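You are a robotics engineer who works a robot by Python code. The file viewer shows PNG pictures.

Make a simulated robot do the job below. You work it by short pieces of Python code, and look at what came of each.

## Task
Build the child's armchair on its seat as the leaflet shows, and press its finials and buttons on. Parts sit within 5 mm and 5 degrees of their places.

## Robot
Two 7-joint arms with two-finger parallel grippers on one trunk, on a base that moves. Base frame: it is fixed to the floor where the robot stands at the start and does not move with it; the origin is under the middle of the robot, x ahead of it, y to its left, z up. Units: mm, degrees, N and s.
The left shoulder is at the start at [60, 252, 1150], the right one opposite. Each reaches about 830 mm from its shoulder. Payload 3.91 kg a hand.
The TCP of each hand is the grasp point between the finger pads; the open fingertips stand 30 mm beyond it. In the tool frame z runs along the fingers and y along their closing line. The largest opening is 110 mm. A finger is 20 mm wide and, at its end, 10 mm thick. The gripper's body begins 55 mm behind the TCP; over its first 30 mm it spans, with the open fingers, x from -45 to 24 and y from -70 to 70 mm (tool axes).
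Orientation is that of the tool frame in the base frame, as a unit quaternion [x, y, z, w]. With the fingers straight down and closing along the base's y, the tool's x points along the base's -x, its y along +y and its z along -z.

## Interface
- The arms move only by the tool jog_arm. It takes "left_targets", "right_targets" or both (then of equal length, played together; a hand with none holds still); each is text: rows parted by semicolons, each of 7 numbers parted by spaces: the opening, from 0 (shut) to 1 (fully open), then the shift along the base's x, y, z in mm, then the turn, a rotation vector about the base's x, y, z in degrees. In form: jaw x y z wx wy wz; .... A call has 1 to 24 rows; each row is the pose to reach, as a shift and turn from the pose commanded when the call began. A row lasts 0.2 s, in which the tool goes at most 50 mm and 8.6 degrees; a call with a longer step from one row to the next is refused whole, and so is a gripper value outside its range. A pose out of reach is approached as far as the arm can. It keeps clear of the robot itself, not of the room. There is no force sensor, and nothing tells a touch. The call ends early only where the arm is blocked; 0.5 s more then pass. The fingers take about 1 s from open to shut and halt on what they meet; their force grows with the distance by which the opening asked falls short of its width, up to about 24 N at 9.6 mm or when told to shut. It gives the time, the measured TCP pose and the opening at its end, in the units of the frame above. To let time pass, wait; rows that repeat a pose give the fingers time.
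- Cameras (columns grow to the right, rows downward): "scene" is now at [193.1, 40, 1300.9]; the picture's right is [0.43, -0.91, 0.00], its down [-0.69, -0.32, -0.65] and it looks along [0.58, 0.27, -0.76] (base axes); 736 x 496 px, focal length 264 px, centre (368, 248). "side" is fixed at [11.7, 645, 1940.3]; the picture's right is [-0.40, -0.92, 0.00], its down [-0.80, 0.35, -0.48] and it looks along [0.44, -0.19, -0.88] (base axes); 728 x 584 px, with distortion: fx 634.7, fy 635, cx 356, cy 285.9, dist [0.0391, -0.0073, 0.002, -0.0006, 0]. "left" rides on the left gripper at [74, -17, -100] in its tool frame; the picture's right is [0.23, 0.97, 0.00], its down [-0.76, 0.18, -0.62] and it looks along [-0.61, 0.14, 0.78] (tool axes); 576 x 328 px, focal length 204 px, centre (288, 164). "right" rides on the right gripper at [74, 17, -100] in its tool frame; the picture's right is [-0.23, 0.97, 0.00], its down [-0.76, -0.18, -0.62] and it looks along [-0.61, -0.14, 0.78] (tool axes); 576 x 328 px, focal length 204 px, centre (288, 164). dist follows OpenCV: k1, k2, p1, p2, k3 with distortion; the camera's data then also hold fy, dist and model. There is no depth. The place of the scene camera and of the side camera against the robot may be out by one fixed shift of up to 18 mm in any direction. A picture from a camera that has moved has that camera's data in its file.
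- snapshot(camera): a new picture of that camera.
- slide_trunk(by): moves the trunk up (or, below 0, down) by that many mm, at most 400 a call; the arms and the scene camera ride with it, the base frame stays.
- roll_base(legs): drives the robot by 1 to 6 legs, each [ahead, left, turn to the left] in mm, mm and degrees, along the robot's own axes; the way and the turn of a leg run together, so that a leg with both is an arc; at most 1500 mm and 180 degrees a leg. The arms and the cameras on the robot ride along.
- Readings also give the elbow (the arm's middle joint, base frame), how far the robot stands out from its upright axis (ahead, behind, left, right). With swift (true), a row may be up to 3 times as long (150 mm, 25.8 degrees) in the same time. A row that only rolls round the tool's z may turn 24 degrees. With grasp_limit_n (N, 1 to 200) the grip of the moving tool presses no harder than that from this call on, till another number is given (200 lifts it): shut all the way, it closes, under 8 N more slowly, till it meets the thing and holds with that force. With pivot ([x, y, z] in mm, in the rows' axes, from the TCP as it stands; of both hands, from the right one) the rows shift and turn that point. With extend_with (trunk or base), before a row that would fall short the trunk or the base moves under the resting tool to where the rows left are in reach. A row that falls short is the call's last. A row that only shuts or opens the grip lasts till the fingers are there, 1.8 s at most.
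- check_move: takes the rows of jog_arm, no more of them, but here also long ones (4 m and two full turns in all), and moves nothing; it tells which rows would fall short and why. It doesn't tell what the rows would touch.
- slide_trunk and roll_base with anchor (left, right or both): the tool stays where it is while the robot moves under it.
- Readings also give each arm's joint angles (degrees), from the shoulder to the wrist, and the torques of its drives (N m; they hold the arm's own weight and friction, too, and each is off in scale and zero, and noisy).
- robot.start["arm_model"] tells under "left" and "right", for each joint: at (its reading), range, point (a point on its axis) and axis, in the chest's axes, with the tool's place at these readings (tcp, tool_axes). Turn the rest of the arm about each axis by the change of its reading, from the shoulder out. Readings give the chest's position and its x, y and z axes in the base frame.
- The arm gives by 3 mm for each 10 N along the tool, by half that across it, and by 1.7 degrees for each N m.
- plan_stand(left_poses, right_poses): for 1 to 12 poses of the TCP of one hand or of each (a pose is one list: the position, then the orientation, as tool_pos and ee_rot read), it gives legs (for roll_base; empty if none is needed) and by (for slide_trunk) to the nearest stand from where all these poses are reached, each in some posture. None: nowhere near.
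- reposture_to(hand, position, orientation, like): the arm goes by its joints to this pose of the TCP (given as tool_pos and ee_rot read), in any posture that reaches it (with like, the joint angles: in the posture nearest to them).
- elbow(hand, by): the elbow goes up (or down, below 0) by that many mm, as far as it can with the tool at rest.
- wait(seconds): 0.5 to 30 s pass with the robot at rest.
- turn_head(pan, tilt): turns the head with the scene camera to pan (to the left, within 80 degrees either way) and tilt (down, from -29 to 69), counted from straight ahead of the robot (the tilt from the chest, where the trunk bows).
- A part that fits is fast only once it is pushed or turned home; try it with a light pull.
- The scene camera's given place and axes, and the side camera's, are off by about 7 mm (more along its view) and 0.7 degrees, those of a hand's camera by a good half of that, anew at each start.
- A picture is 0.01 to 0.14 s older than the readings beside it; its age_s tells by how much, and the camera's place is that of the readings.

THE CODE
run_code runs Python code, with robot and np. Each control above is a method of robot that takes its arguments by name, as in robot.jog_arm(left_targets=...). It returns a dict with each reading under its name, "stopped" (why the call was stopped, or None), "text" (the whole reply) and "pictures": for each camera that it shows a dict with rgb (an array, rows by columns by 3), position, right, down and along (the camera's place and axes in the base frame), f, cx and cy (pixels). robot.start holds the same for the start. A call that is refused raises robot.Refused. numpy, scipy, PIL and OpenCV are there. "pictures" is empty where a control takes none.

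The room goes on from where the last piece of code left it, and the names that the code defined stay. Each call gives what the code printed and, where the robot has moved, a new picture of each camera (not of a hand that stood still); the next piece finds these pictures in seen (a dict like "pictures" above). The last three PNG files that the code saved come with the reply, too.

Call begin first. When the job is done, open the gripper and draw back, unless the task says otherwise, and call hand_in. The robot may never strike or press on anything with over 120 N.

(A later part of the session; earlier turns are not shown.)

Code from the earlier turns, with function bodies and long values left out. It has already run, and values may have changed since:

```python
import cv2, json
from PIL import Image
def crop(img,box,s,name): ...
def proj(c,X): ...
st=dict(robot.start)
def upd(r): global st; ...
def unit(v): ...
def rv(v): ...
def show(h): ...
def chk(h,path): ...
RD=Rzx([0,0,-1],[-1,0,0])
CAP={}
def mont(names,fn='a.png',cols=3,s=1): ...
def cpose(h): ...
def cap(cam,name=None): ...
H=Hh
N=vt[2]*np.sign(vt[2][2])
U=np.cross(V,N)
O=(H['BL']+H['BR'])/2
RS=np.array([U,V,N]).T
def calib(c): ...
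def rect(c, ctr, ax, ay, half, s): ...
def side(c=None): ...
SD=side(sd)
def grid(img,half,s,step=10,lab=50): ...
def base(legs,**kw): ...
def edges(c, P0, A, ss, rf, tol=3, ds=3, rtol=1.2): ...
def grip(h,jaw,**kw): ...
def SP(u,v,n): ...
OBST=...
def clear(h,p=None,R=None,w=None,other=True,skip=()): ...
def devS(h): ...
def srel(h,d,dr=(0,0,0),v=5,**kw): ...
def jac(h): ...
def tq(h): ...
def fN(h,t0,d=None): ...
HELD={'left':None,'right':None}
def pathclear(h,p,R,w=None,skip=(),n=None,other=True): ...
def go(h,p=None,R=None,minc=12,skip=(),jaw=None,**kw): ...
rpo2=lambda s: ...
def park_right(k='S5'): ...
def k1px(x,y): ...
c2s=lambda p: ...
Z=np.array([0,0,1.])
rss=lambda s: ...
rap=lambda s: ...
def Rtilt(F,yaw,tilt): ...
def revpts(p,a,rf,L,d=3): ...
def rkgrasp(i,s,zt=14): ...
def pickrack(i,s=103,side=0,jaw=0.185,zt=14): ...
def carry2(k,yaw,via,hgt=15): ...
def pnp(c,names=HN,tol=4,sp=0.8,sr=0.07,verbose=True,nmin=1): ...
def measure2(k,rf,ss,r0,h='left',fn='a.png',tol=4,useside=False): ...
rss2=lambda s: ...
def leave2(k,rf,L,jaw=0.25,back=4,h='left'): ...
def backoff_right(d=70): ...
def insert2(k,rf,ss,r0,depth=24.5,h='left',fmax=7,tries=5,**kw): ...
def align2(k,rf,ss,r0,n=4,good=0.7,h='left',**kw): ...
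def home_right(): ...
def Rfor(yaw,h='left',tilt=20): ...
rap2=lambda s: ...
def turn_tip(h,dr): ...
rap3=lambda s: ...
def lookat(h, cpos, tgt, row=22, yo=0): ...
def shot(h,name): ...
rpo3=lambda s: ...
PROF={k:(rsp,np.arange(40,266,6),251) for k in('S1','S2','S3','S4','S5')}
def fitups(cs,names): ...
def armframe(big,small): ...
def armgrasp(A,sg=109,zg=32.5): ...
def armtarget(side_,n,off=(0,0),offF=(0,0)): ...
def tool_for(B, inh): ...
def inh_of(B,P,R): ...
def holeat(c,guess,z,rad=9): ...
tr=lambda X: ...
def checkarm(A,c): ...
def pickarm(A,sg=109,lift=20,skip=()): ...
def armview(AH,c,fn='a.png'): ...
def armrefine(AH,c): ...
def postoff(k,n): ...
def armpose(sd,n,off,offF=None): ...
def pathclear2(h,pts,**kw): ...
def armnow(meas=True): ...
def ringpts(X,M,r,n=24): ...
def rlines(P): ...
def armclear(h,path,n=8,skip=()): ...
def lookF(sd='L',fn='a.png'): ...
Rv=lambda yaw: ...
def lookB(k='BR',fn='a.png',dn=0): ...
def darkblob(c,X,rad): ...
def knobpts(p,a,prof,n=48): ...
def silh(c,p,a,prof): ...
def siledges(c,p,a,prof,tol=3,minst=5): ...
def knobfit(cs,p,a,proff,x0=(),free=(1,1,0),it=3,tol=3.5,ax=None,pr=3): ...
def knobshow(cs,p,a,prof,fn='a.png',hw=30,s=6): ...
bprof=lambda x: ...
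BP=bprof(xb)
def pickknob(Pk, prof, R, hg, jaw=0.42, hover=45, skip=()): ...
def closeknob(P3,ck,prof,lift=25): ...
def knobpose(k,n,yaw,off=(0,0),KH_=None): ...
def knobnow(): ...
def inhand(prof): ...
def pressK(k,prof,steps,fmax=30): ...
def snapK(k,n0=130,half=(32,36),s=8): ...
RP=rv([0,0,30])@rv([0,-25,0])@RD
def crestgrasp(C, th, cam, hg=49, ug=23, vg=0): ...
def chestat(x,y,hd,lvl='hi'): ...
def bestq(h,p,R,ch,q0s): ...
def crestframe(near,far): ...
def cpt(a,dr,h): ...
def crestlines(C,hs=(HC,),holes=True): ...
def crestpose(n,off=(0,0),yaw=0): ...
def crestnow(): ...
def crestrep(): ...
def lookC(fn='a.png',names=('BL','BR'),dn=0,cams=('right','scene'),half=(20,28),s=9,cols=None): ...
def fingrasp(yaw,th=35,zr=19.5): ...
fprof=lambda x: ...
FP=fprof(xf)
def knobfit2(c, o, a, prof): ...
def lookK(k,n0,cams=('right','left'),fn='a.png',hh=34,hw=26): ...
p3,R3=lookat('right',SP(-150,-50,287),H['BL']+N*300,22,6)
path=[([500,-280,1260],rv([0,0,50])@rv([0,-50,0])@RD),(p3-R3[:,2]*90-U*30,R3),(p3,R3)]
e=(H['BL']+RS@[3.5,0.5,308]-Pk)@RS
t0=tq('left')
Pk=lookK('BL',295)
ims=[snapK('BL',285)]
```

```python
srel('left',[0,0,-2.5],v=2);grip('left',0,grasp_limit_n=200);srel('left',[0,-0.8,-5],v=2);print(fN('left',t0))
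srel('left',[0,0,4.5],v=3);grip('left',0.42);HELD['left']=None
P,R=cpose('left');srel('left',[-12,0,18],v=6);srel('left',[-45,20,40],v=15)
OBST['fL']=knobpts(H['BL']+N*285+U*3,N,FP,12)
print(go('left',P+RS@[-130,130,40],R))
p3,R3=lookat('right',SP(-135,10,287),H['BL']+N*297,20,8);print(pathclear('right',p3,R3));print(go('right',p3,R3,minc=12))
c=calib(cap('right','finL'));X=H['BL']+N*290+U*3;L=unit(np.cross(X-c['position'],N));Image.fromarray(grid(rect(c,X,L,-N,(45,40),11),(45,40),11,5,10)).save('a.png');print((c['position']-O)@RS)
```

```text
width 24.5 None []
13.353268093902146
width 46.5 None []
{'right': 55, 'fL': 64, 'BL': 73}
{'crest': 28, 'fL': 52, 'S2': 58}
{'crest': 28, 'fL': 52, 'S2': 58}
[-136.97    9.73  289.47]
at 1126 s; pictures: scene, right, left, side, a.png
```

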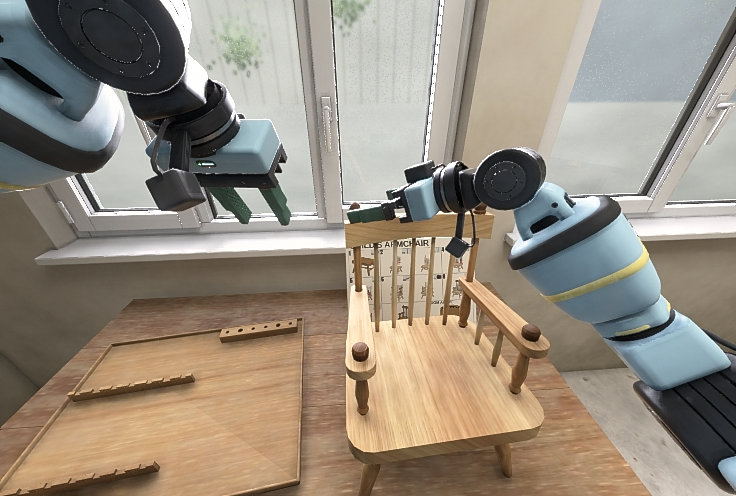

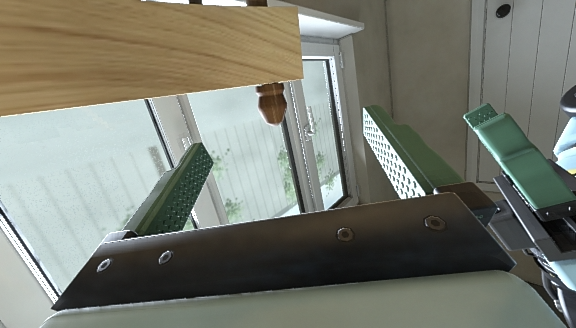

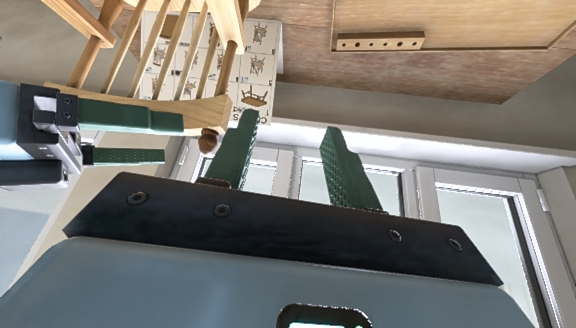

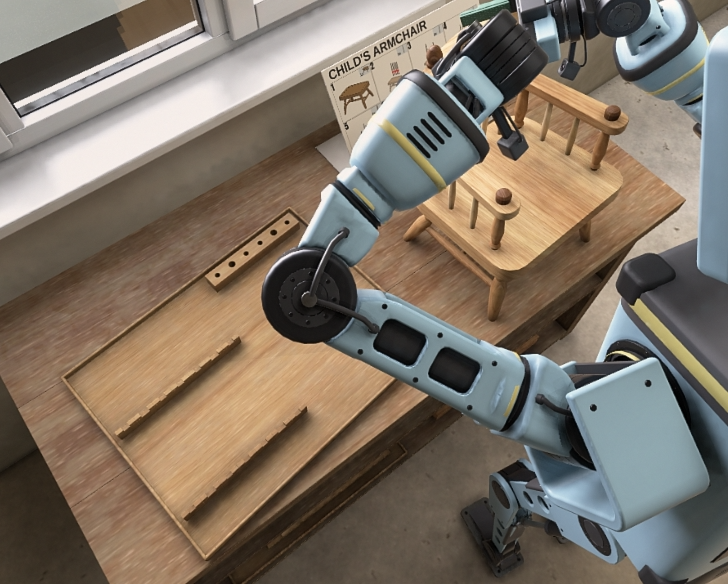

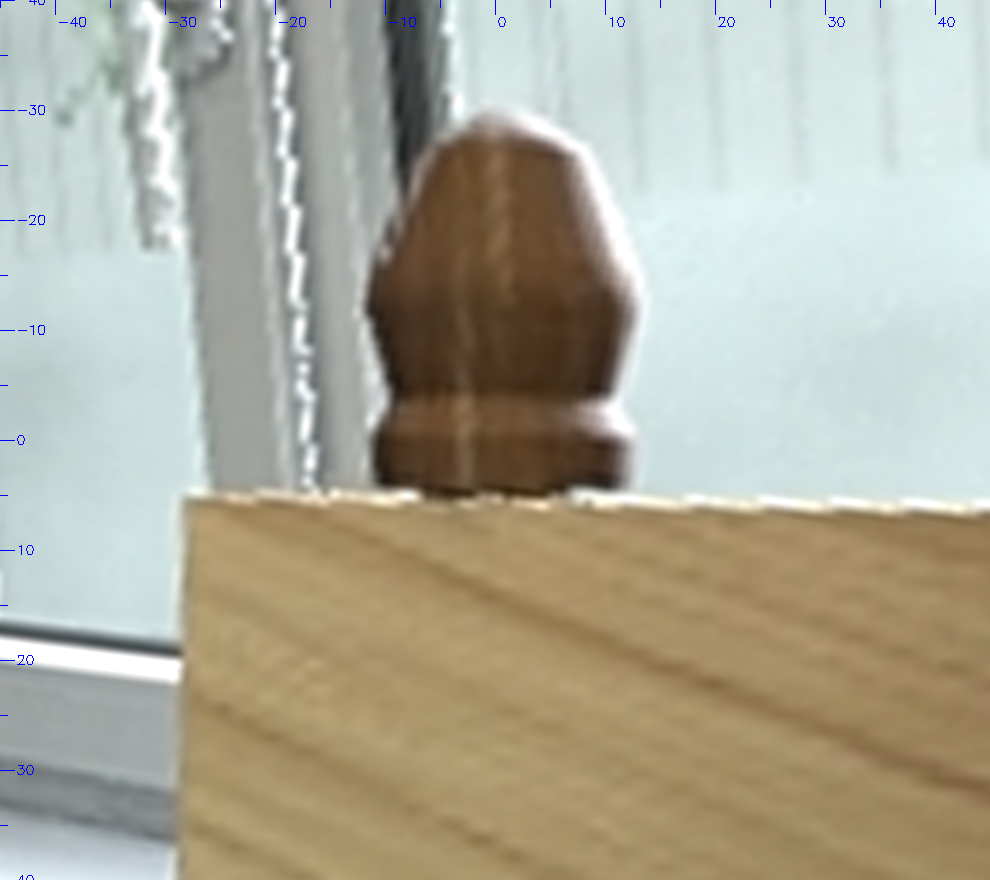

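```python
Pr,Rr=cpose('right');print(go('right',Pr-Rr[:,2]*70-U*50,Rr,minc=15))
FV=[]
def view(h,cp,tg,row=18,yo=0):
    p,R=lookat(h,SP(*cp),SP(*tg),row,yo);print(go(h,p,R,minc=25));c=calib(cap(h));FV.append(c);return c
view('right',(-230,-200,270),(0,0,220),14)
view('right',(-190,-330,250),(0,-20,210),14)
view('right',(-150,-380,200),(-50,-60,160),14)
print(np.degrees(np.arccos(N[2])))
mont([cv2.rotate(c['rgb'],cv2.ROTATE_180) for c in FV],cols=2,s=1.3)
```

```text
{'crest': 36, 'fL': 62, 'S2': 65}
{'crest': 56, 'fR': 58, 'BR': 65}
{'crest': 65, 'fR': 73, 'BR': 81}
{}
5.993711767123289
at 1132 s; pictures: scene, right, side, a.png
```

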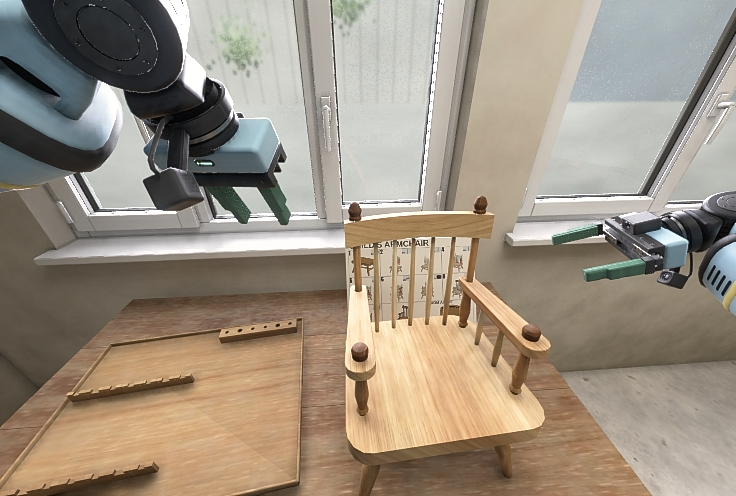

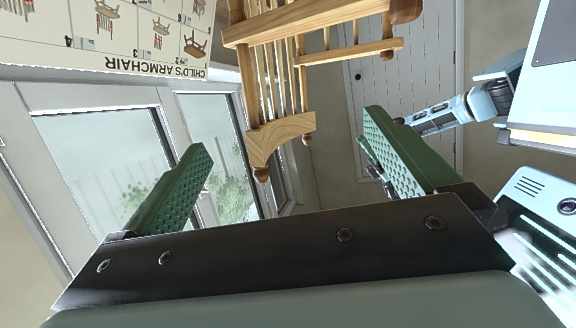

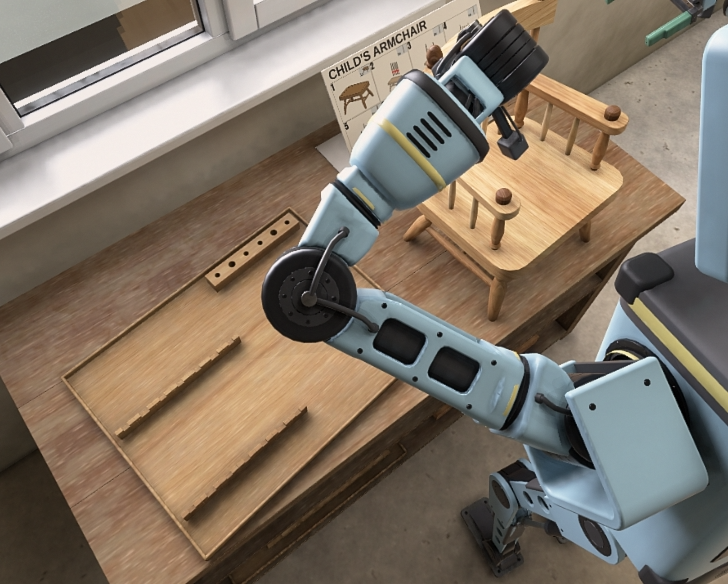

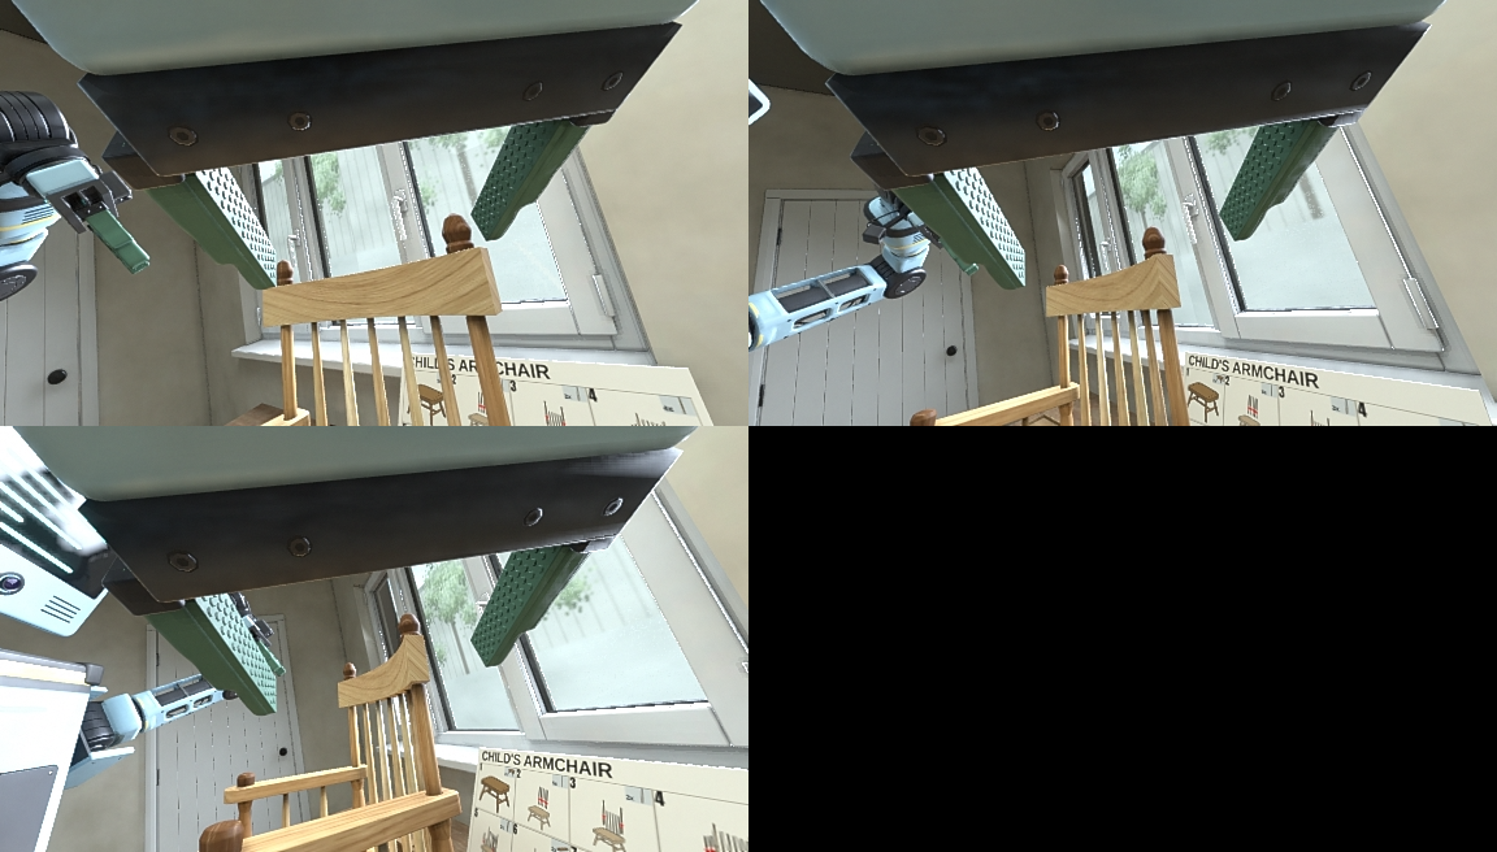

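```python
LV=[]
def viewL(cp,tg,row=14,yo=0):
    p,R=lookat('left',SP(*cp),SP(*tg),row,yo);print(go('left',p,R,minc=25));c=calib(cap('left'));LV.append(c);return c
viewL((-200,260,290),(0,40,230))
viewL((-110,380,250),(-20,60,210))
viewL((-230,380,170),(-80,80,90),18)
print(go('right',*lookat('right',SP(-330,-330,150),SP(-90,-80,80),18,0),minc=25));FV.append(calib(cap('right')))
cs=FV+LV
def vis(c,X): 
    px=proj(c,X);return (X-c['position'])@c['along']>0 and 10<px[0]<566 and 12<px[1]<175
for k,n,prof in(('BL',285.5,FP),('BR',285.5,FP),('FL',128.3,BP),('FR',128.3,BP)):
    X=H[k]+N*n+U*(3 if k[0]=='B' else 0);cc=[c for c in cs+[calib(CAP['finL' if k=='BL' else 'finR'])]*(k=='BL') if vis(c,X+N*12)]
    Pk,_=knobfit(cc,X,N,lambda x:prof,free=(1,1,1),ax=RS,tol=3);print(k,(Pk-H[k])@RS)
mont([cv2.rotate(c['rgb'],cv2.ROTATE_180) for c in LV+FV[-1:]],cols=2,s=1.3)
```

```text
{'crest': 67, 'fL': 73, 'BL': 78}
{'crest': 69, 'fL': 76, 'BL': 82}
{'AL': 84, 'bL': 88, 'FL': 94}
{'AR': 60, 'bR': 76, 'FR': 82}
  knob n [40, 48, 46, 38, 44, 47] mad px 0.66 x [ 0.74 -0.35 -0.11]
BL [  3.74  -0.35 285.39]
  knob n [48, 47, 42, 48, 35] mad px 0.49 x [2.96 0.89 0.69]
BR [  5.96   0.89 286.19]
  knob n [48, 48, 48] mad px 0.18 x [2.17 0.08 0.95]
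FL [  2.17   0.08 129.25]
  knob n [35, 47, 48, 48] mad px 0.20 x [ 1.79 -0.22  0.59]
FR [  1.79  -0.22 128.89]
at 1138 s; pictures: scene, right, left, side, a.png
```

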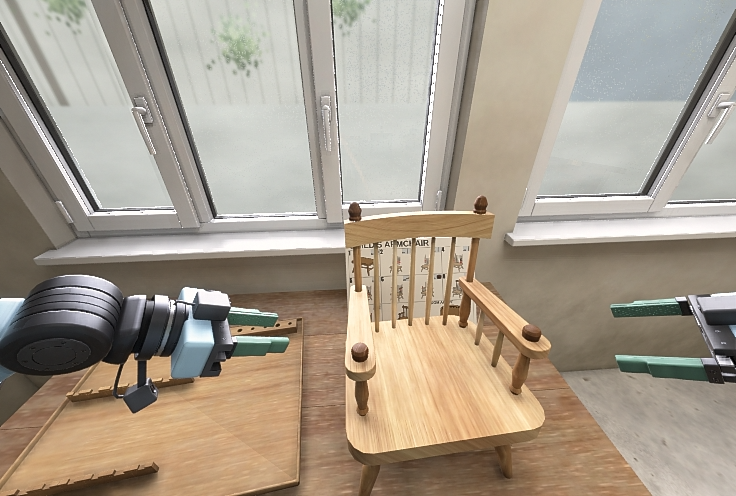

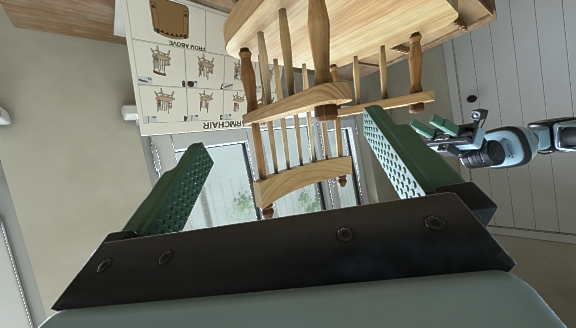

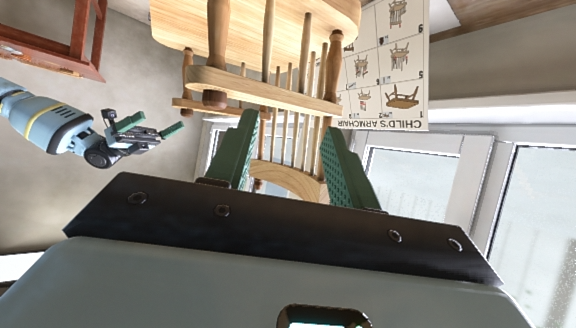

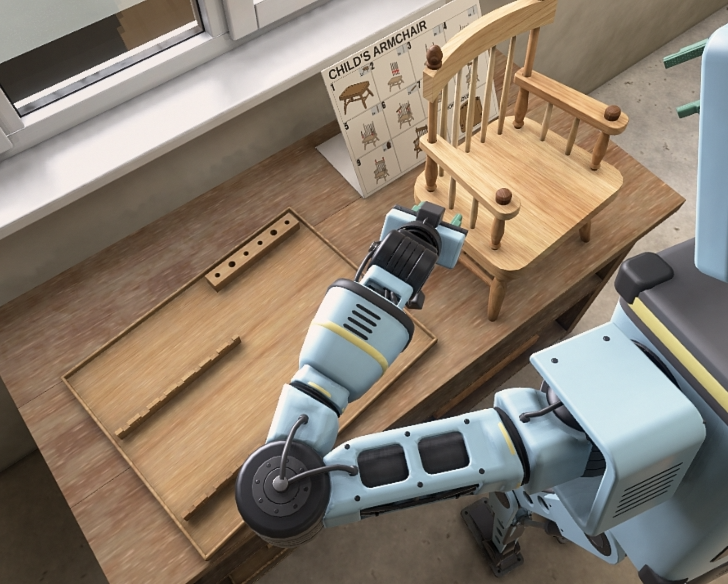

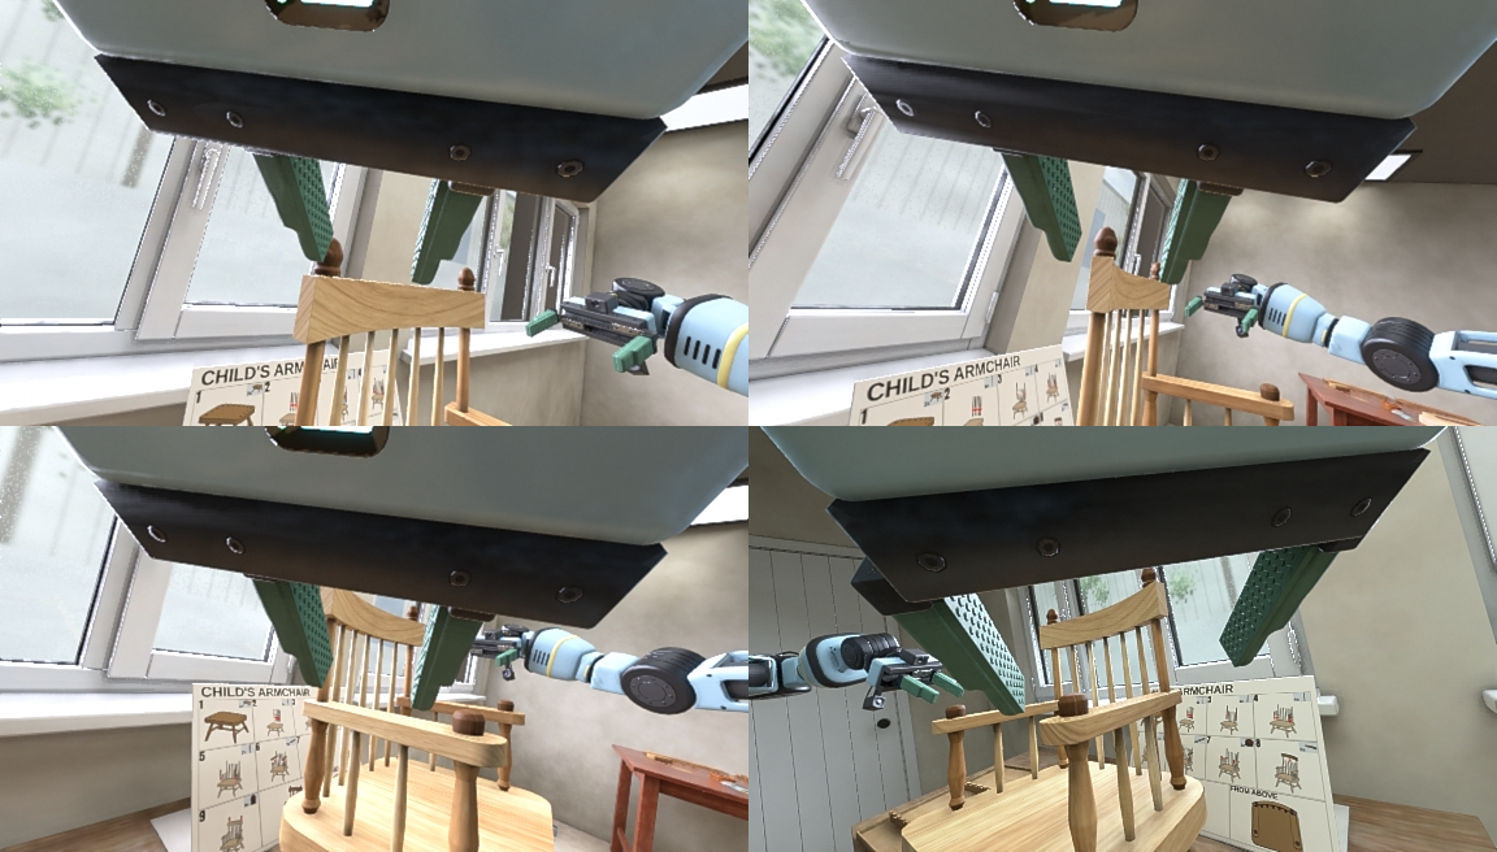

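```python
s=side();g0=cv2.cvtColor(SD['rgb'],cv2.COLOR_RGB2GRAY).astype(np.float32);g1=cv2.cvtColor(s['rgb'],cv2.COLOR_RGB2GRAY).astype(np.float32)
def shiftof(box):
    x0,y0,x1,y1=box;W=np.eye(2,3,dtype=np.float32)
    _,W=cv2.findTransformECC(g0[y0:y1,x0:x1],g1[y0:y1,x0:x1],W,cv2.MOTION_TRANSLATION,(3,100,1e-5),None,3);return W[:,2]
for nm,box in(('seat front-left',(495,250,545,280)),('seat front-right',(570,180,630,245)),('FL leg',(480,280,510,325)),('tray corner',(55,360,85,400)),('tray front',(180,530,240,565)),('leaflet',(318,55,400,125))): print(nm,shiftof(box).round(2))
# lateral offsets of the back posts, per view and height
for k in('BL','BR'):
    rf=PROF[k][0]
    for i,c in enumerate(FV+LV):
        ob=edges(c,H[k],unit(N+U*.012),np.r_[np.arange(25,95,6),np.arange(140,226,6)].astype(float),lambda s_:rf(s_+25),tol=3.5,rtol=1.0)
        ob=[o for o in ob if o[5]>6]
        lo=[(o[1]-H[k])@o[2] for o in ob if o[0]<100];hi=[(o[1]-H[k])@o[2] for o in ob if o[0]>100]
        if hi: print(k,i,'L',(ob[0][2]@RS)[:2],'low(60) %s n%d'%(np.round(np.median(lo),1) if lo else None,len(lo)),'high(%d) %.1f n%d sd %.1f'%(np.mean([o[0] for o in ob if o[0]>100]),np.median(hi),len(hi),np.std(hi)))
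```

```text
seat front-left [0.05 0.25]
seat front-right [-0.    0.04]
FL leg [ 0.01 -0.04]
tray corner [-0.17  0.06]
tray front [-0.25  0.1 ]
leaflet [-0.01  0.  ]
BL 0 L [-0.81  0.58] low(60) None n0 high(169) -1.7 n10 sd 0.6
BL 1 L [-0.92  0.39] low(60) -1.9 n2 high(171) -1.7 n11 sd 0.3
BL 2 L [-0.96  0.29] low(60) -0.9 n5 high(176) -1.2 n12 sd 0.5
BL 4 L [0.56 0.83] low(60) None n0 high(198) 1.8 n8 sd 0.2
BL 5 L [0.92 0.4 ] low(60) None n0 high(183) 1.4 n4 sd 0.6
BL 6 L [0.74 0.67] low(60) 0.6 n9 high(176) 2.5 n5 sd 0.6
BR 0 L [-0.3   0.95] low(60) None n0 high(194) -0.4 n11 sd 0.3
BR 1 L [-0.73  0.69] low(60) None n0 high(203) -0.2 n8 sd 0.1
BR 2 L [-0.85  0.52] low(60) 0.6 n2 high(180) 0.7 n13 sd 0.8
BR 3 L [-0.52  0.85] low(60) -0.5 n11 high(182) 0.2 n15 sd 0.1
BR 4 L [0.89 0.47] low(60) None n0 high(176) 1.4 n12 sd 0.4
BR 5 L [0.98 0.22] low(60) -0.1 n4 high(165) 1.0 n9 sd 0.3
at 1138 s; pictures: none, as the robot has not moved
```

```python
cl=viewL((-130,330,75),(-85,130,45),22);cl2=viewL((-130,340,125),(-85,130,115),20)
p,R=lookat('right',SP(-190,-350,80),SP(-85,-130,50),22,0);print(go('right',p,R,minc=20));cr=calib(cap('right'))
ims=[]
for c,sg in((cl,1),(cr,-1)):
    X=SP(-90,sg*132,65);ims.append(rect(c,X,-U*sg*-1 if False else unit(H['B'+('L' if sg>0 else 'R')]-H['F'+('L' if sg>0 else 'R')]),-N,(135,95),5))
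mont(ims,cols=1)
```

```text
{'AL': 38, 'L1': 38, 'L2': 54}
{'AL': 30, 'L1': 42, 'L2': 59}
{'AR': 29, 'FR': 46, 'bR': 50}
at 1142 s; pictures: scene, right, left, side, a.png
```

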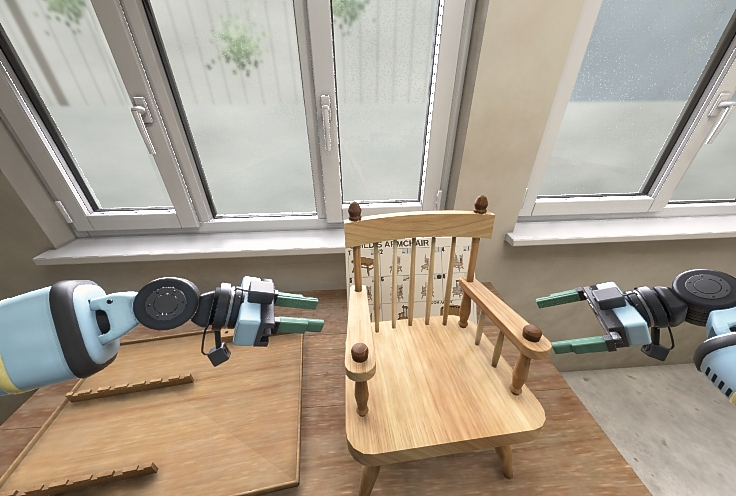

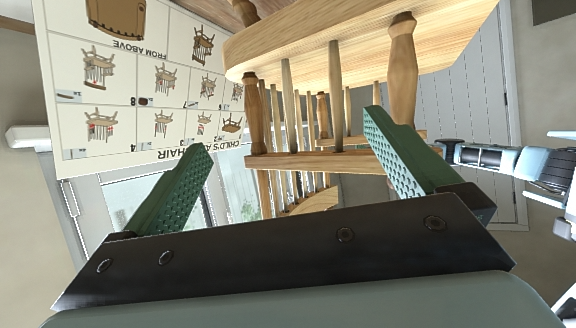

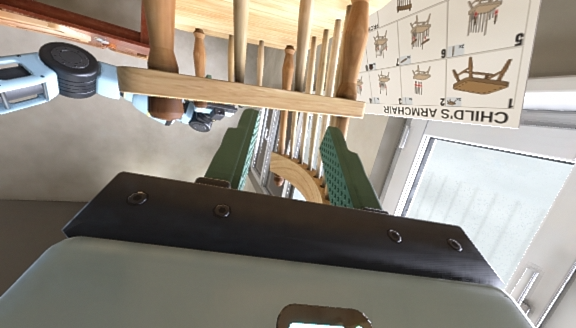

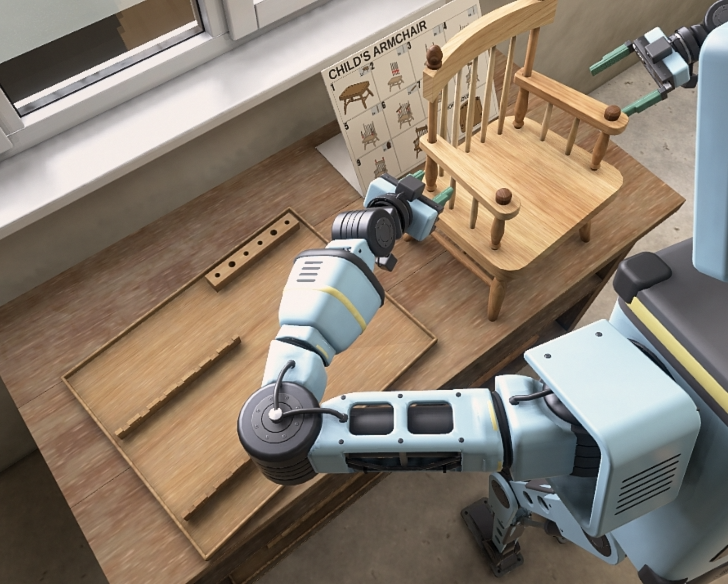

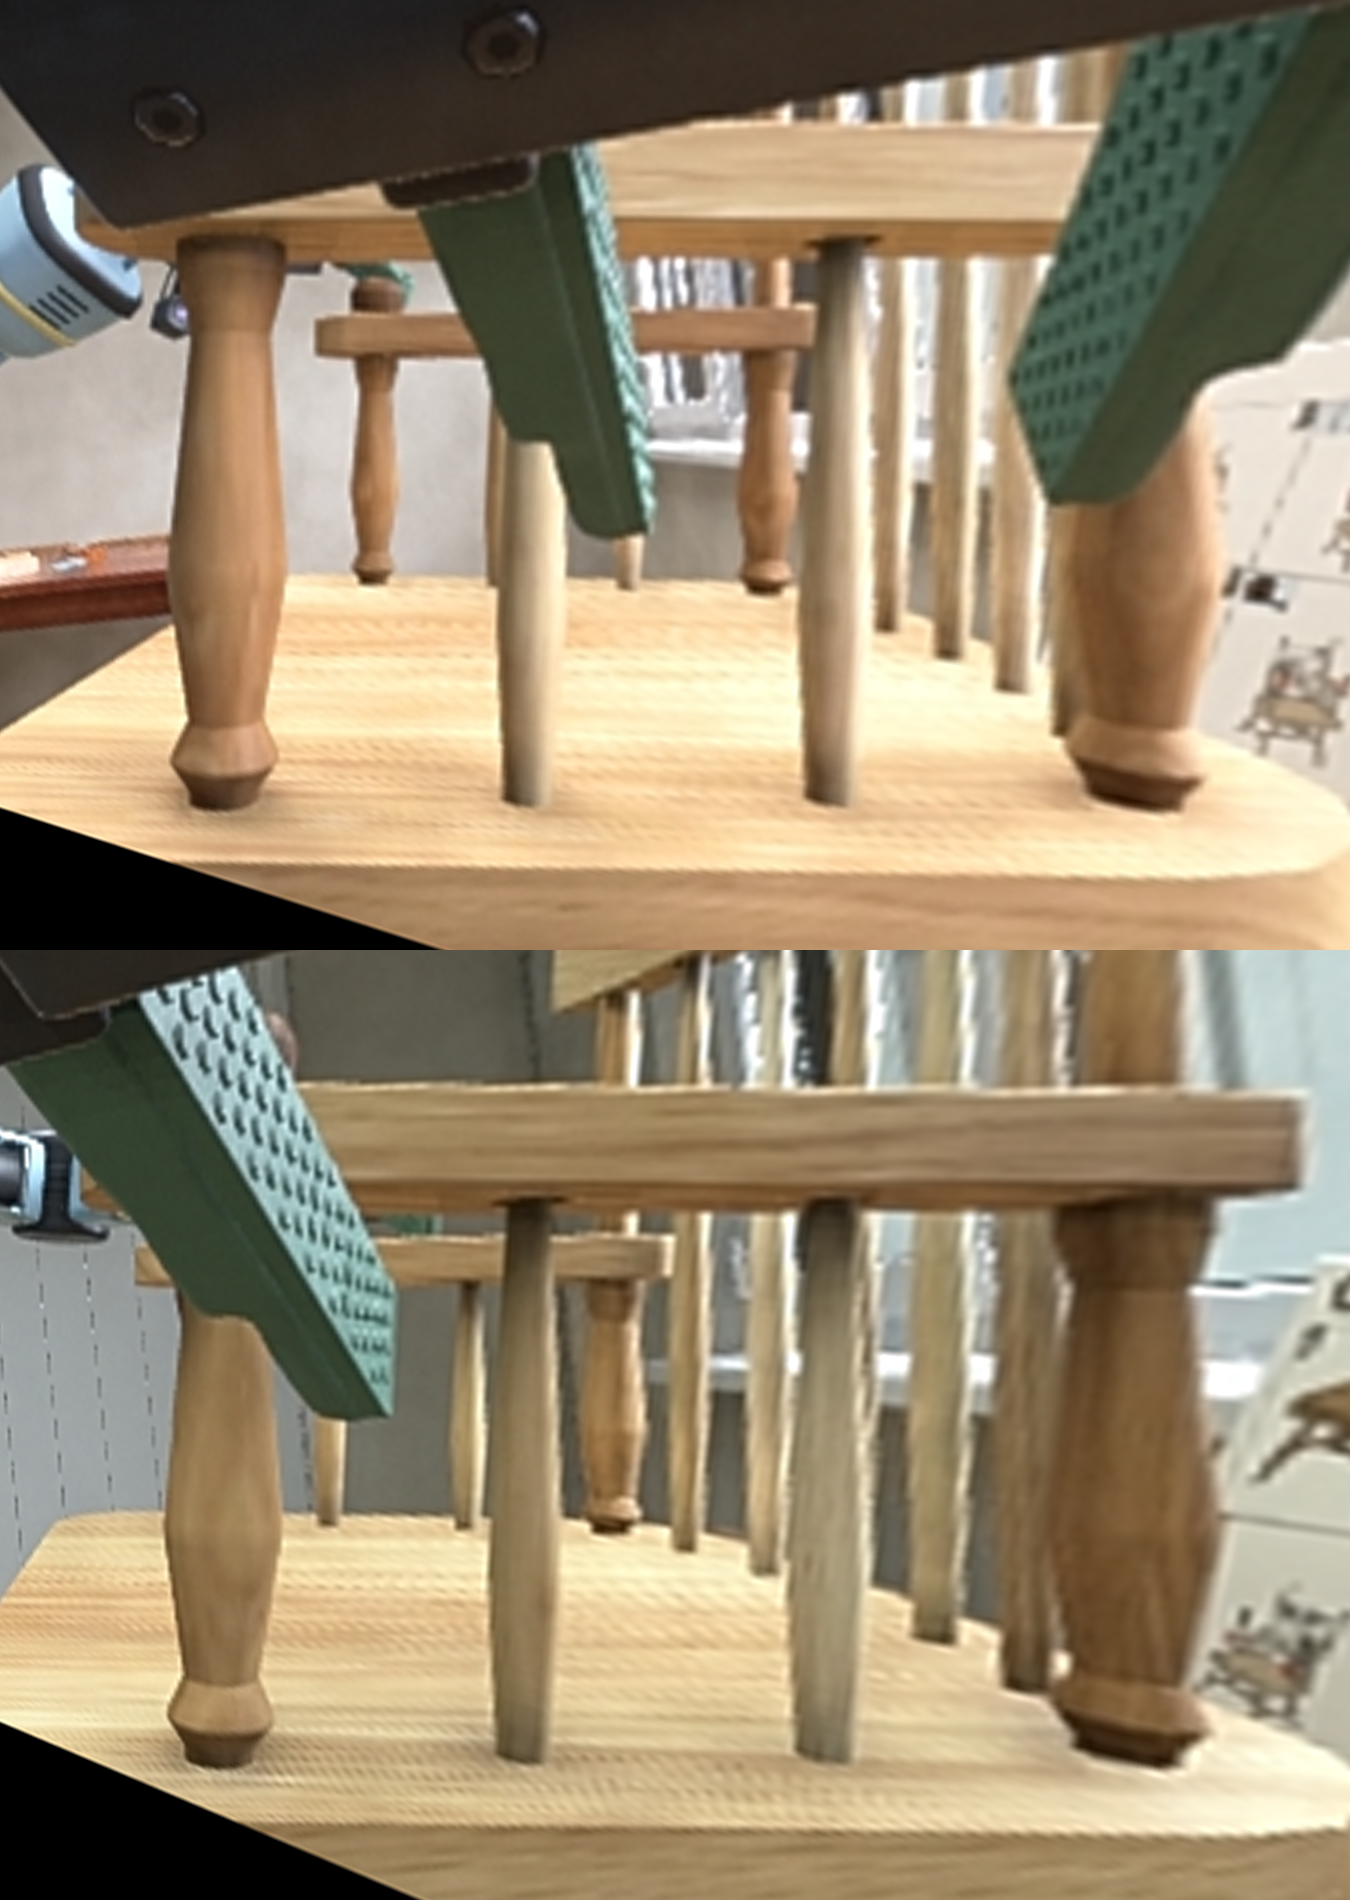

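```python
for k in('BL','BR'):
    for i,c in enumerate(FV+LV):
        X=H[k]+N*(285.5+17.5)+U*3
        if not vis(c,X): continue
        ob=edges(c,H[k]+U*3,N,np.array([301.,303.,305.]),lambda s_:12.6,tol=4,ds=1,rtol=1.3)
        if ob: print(k,i,'L',(ob[0][2]@RS)[:2],'off %.1f'%np.median([(o[1]-H[k])@o[2] for o in ob]),'r %.1f'%np.median([o[4] for o in ob]),'mm/px %.1f'%ob[0][6])
P,R=cpose('left');print(go('left',P-R[:,2]*70+Z*20,R));print(go('left',[460,500,1120],rv([0,0,-10])@rv([0,-30,0])@RD,jaw=1.0))
P,R=cpose('right');print(go('right',P-R[:,2]*70+Z*20,R));print(go('right',[440,-370,1150],RP,jaw=1.0))
base([[-70,-30,0]]);upd(robot.wait(seconds=3));print(clear('left'),clear('right'),st['left_width'],st['right_width'])
sc=cap('scene');px=proj(sc,SP(-60,0,130));x,y=int(px[0]),int(px[1]);crop(sc['rgb'],(x-140,max(0,y-140),x+150,min(496,y+180)),3,'a.png')
```

```text
BL 1 L [-0.92  0.39] off -5.5 r 12.6 mm/px 2.2
BL 2 L [-0.96  0.3 ] off -5.2 r 13.2 mm/px 2.6
BL 4 L [0.56 0.83] off 0.6 r 12.6 mm/px 1.2
BR 0 L [-0.31  0.95] off -1.2 r 12.2 mm/px 1.1
BR 1 L [-0.73  0.69] off -2.8 r 11.9 mm/px 1.4
BR 2 L [-0.85  0.52] off -2.4 r 12.9 mm/px 1.5
BR 4 L [0.89 0.46] off 5.1 r 11.5 mm/px 1.8
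BR 5 L [0.98 0.22] off 6.7 r 12.2 mm/px 2.4
{'AL': 57, 'bL': 77, 'L1': 77}
{}
{'AR': 49, 'FR': 61, 'bR': 66}
{'AR': 88}
None [] [19.7, 55.7, -0.1] [22.8, 55.6, 1246.2] [404.0, 280.0, 655.0, 637.0]
{'AL': 217, 'bL': 230, 'FL': 233, 'seat': 251} {'seat': 277, 'AR': 289, 'bR': 312, 'FR': 316} 109.8 110.1
at 1153 s; pictures: scene, right, left, side, a.png
```

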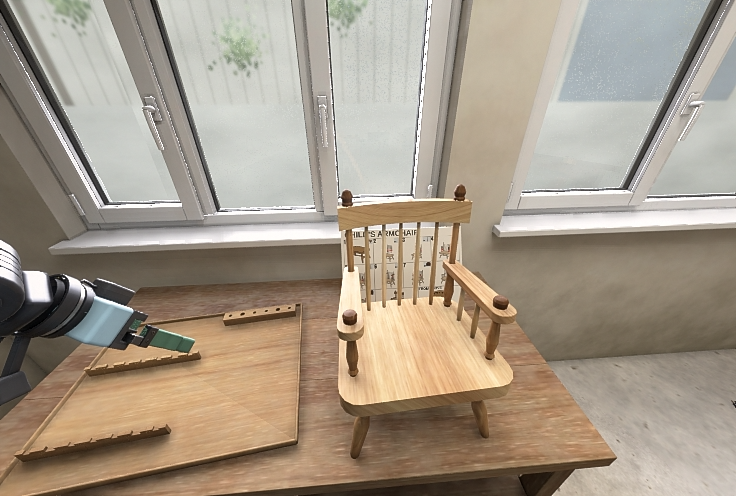

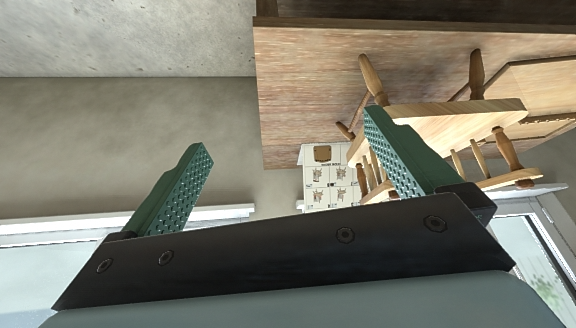

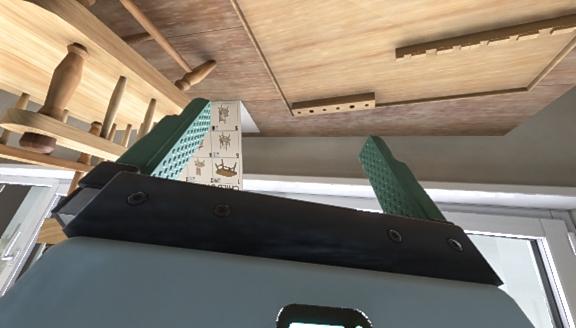

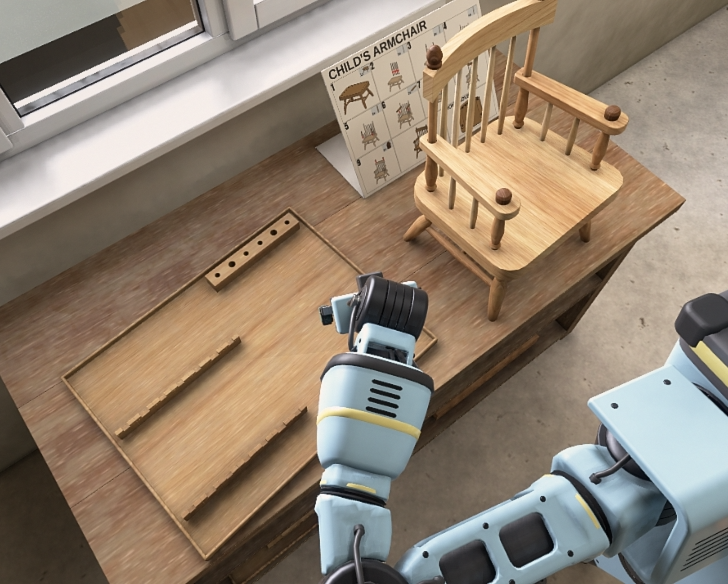

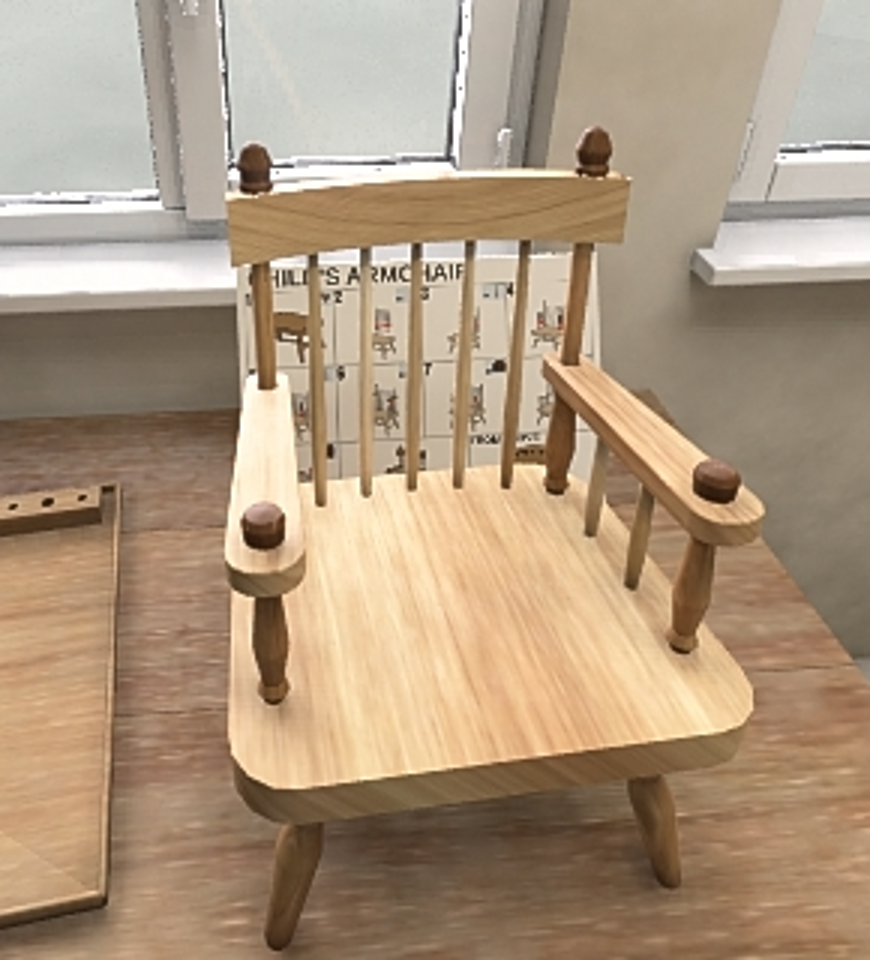

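Request:
hand_in()

```text
Handed in.
```

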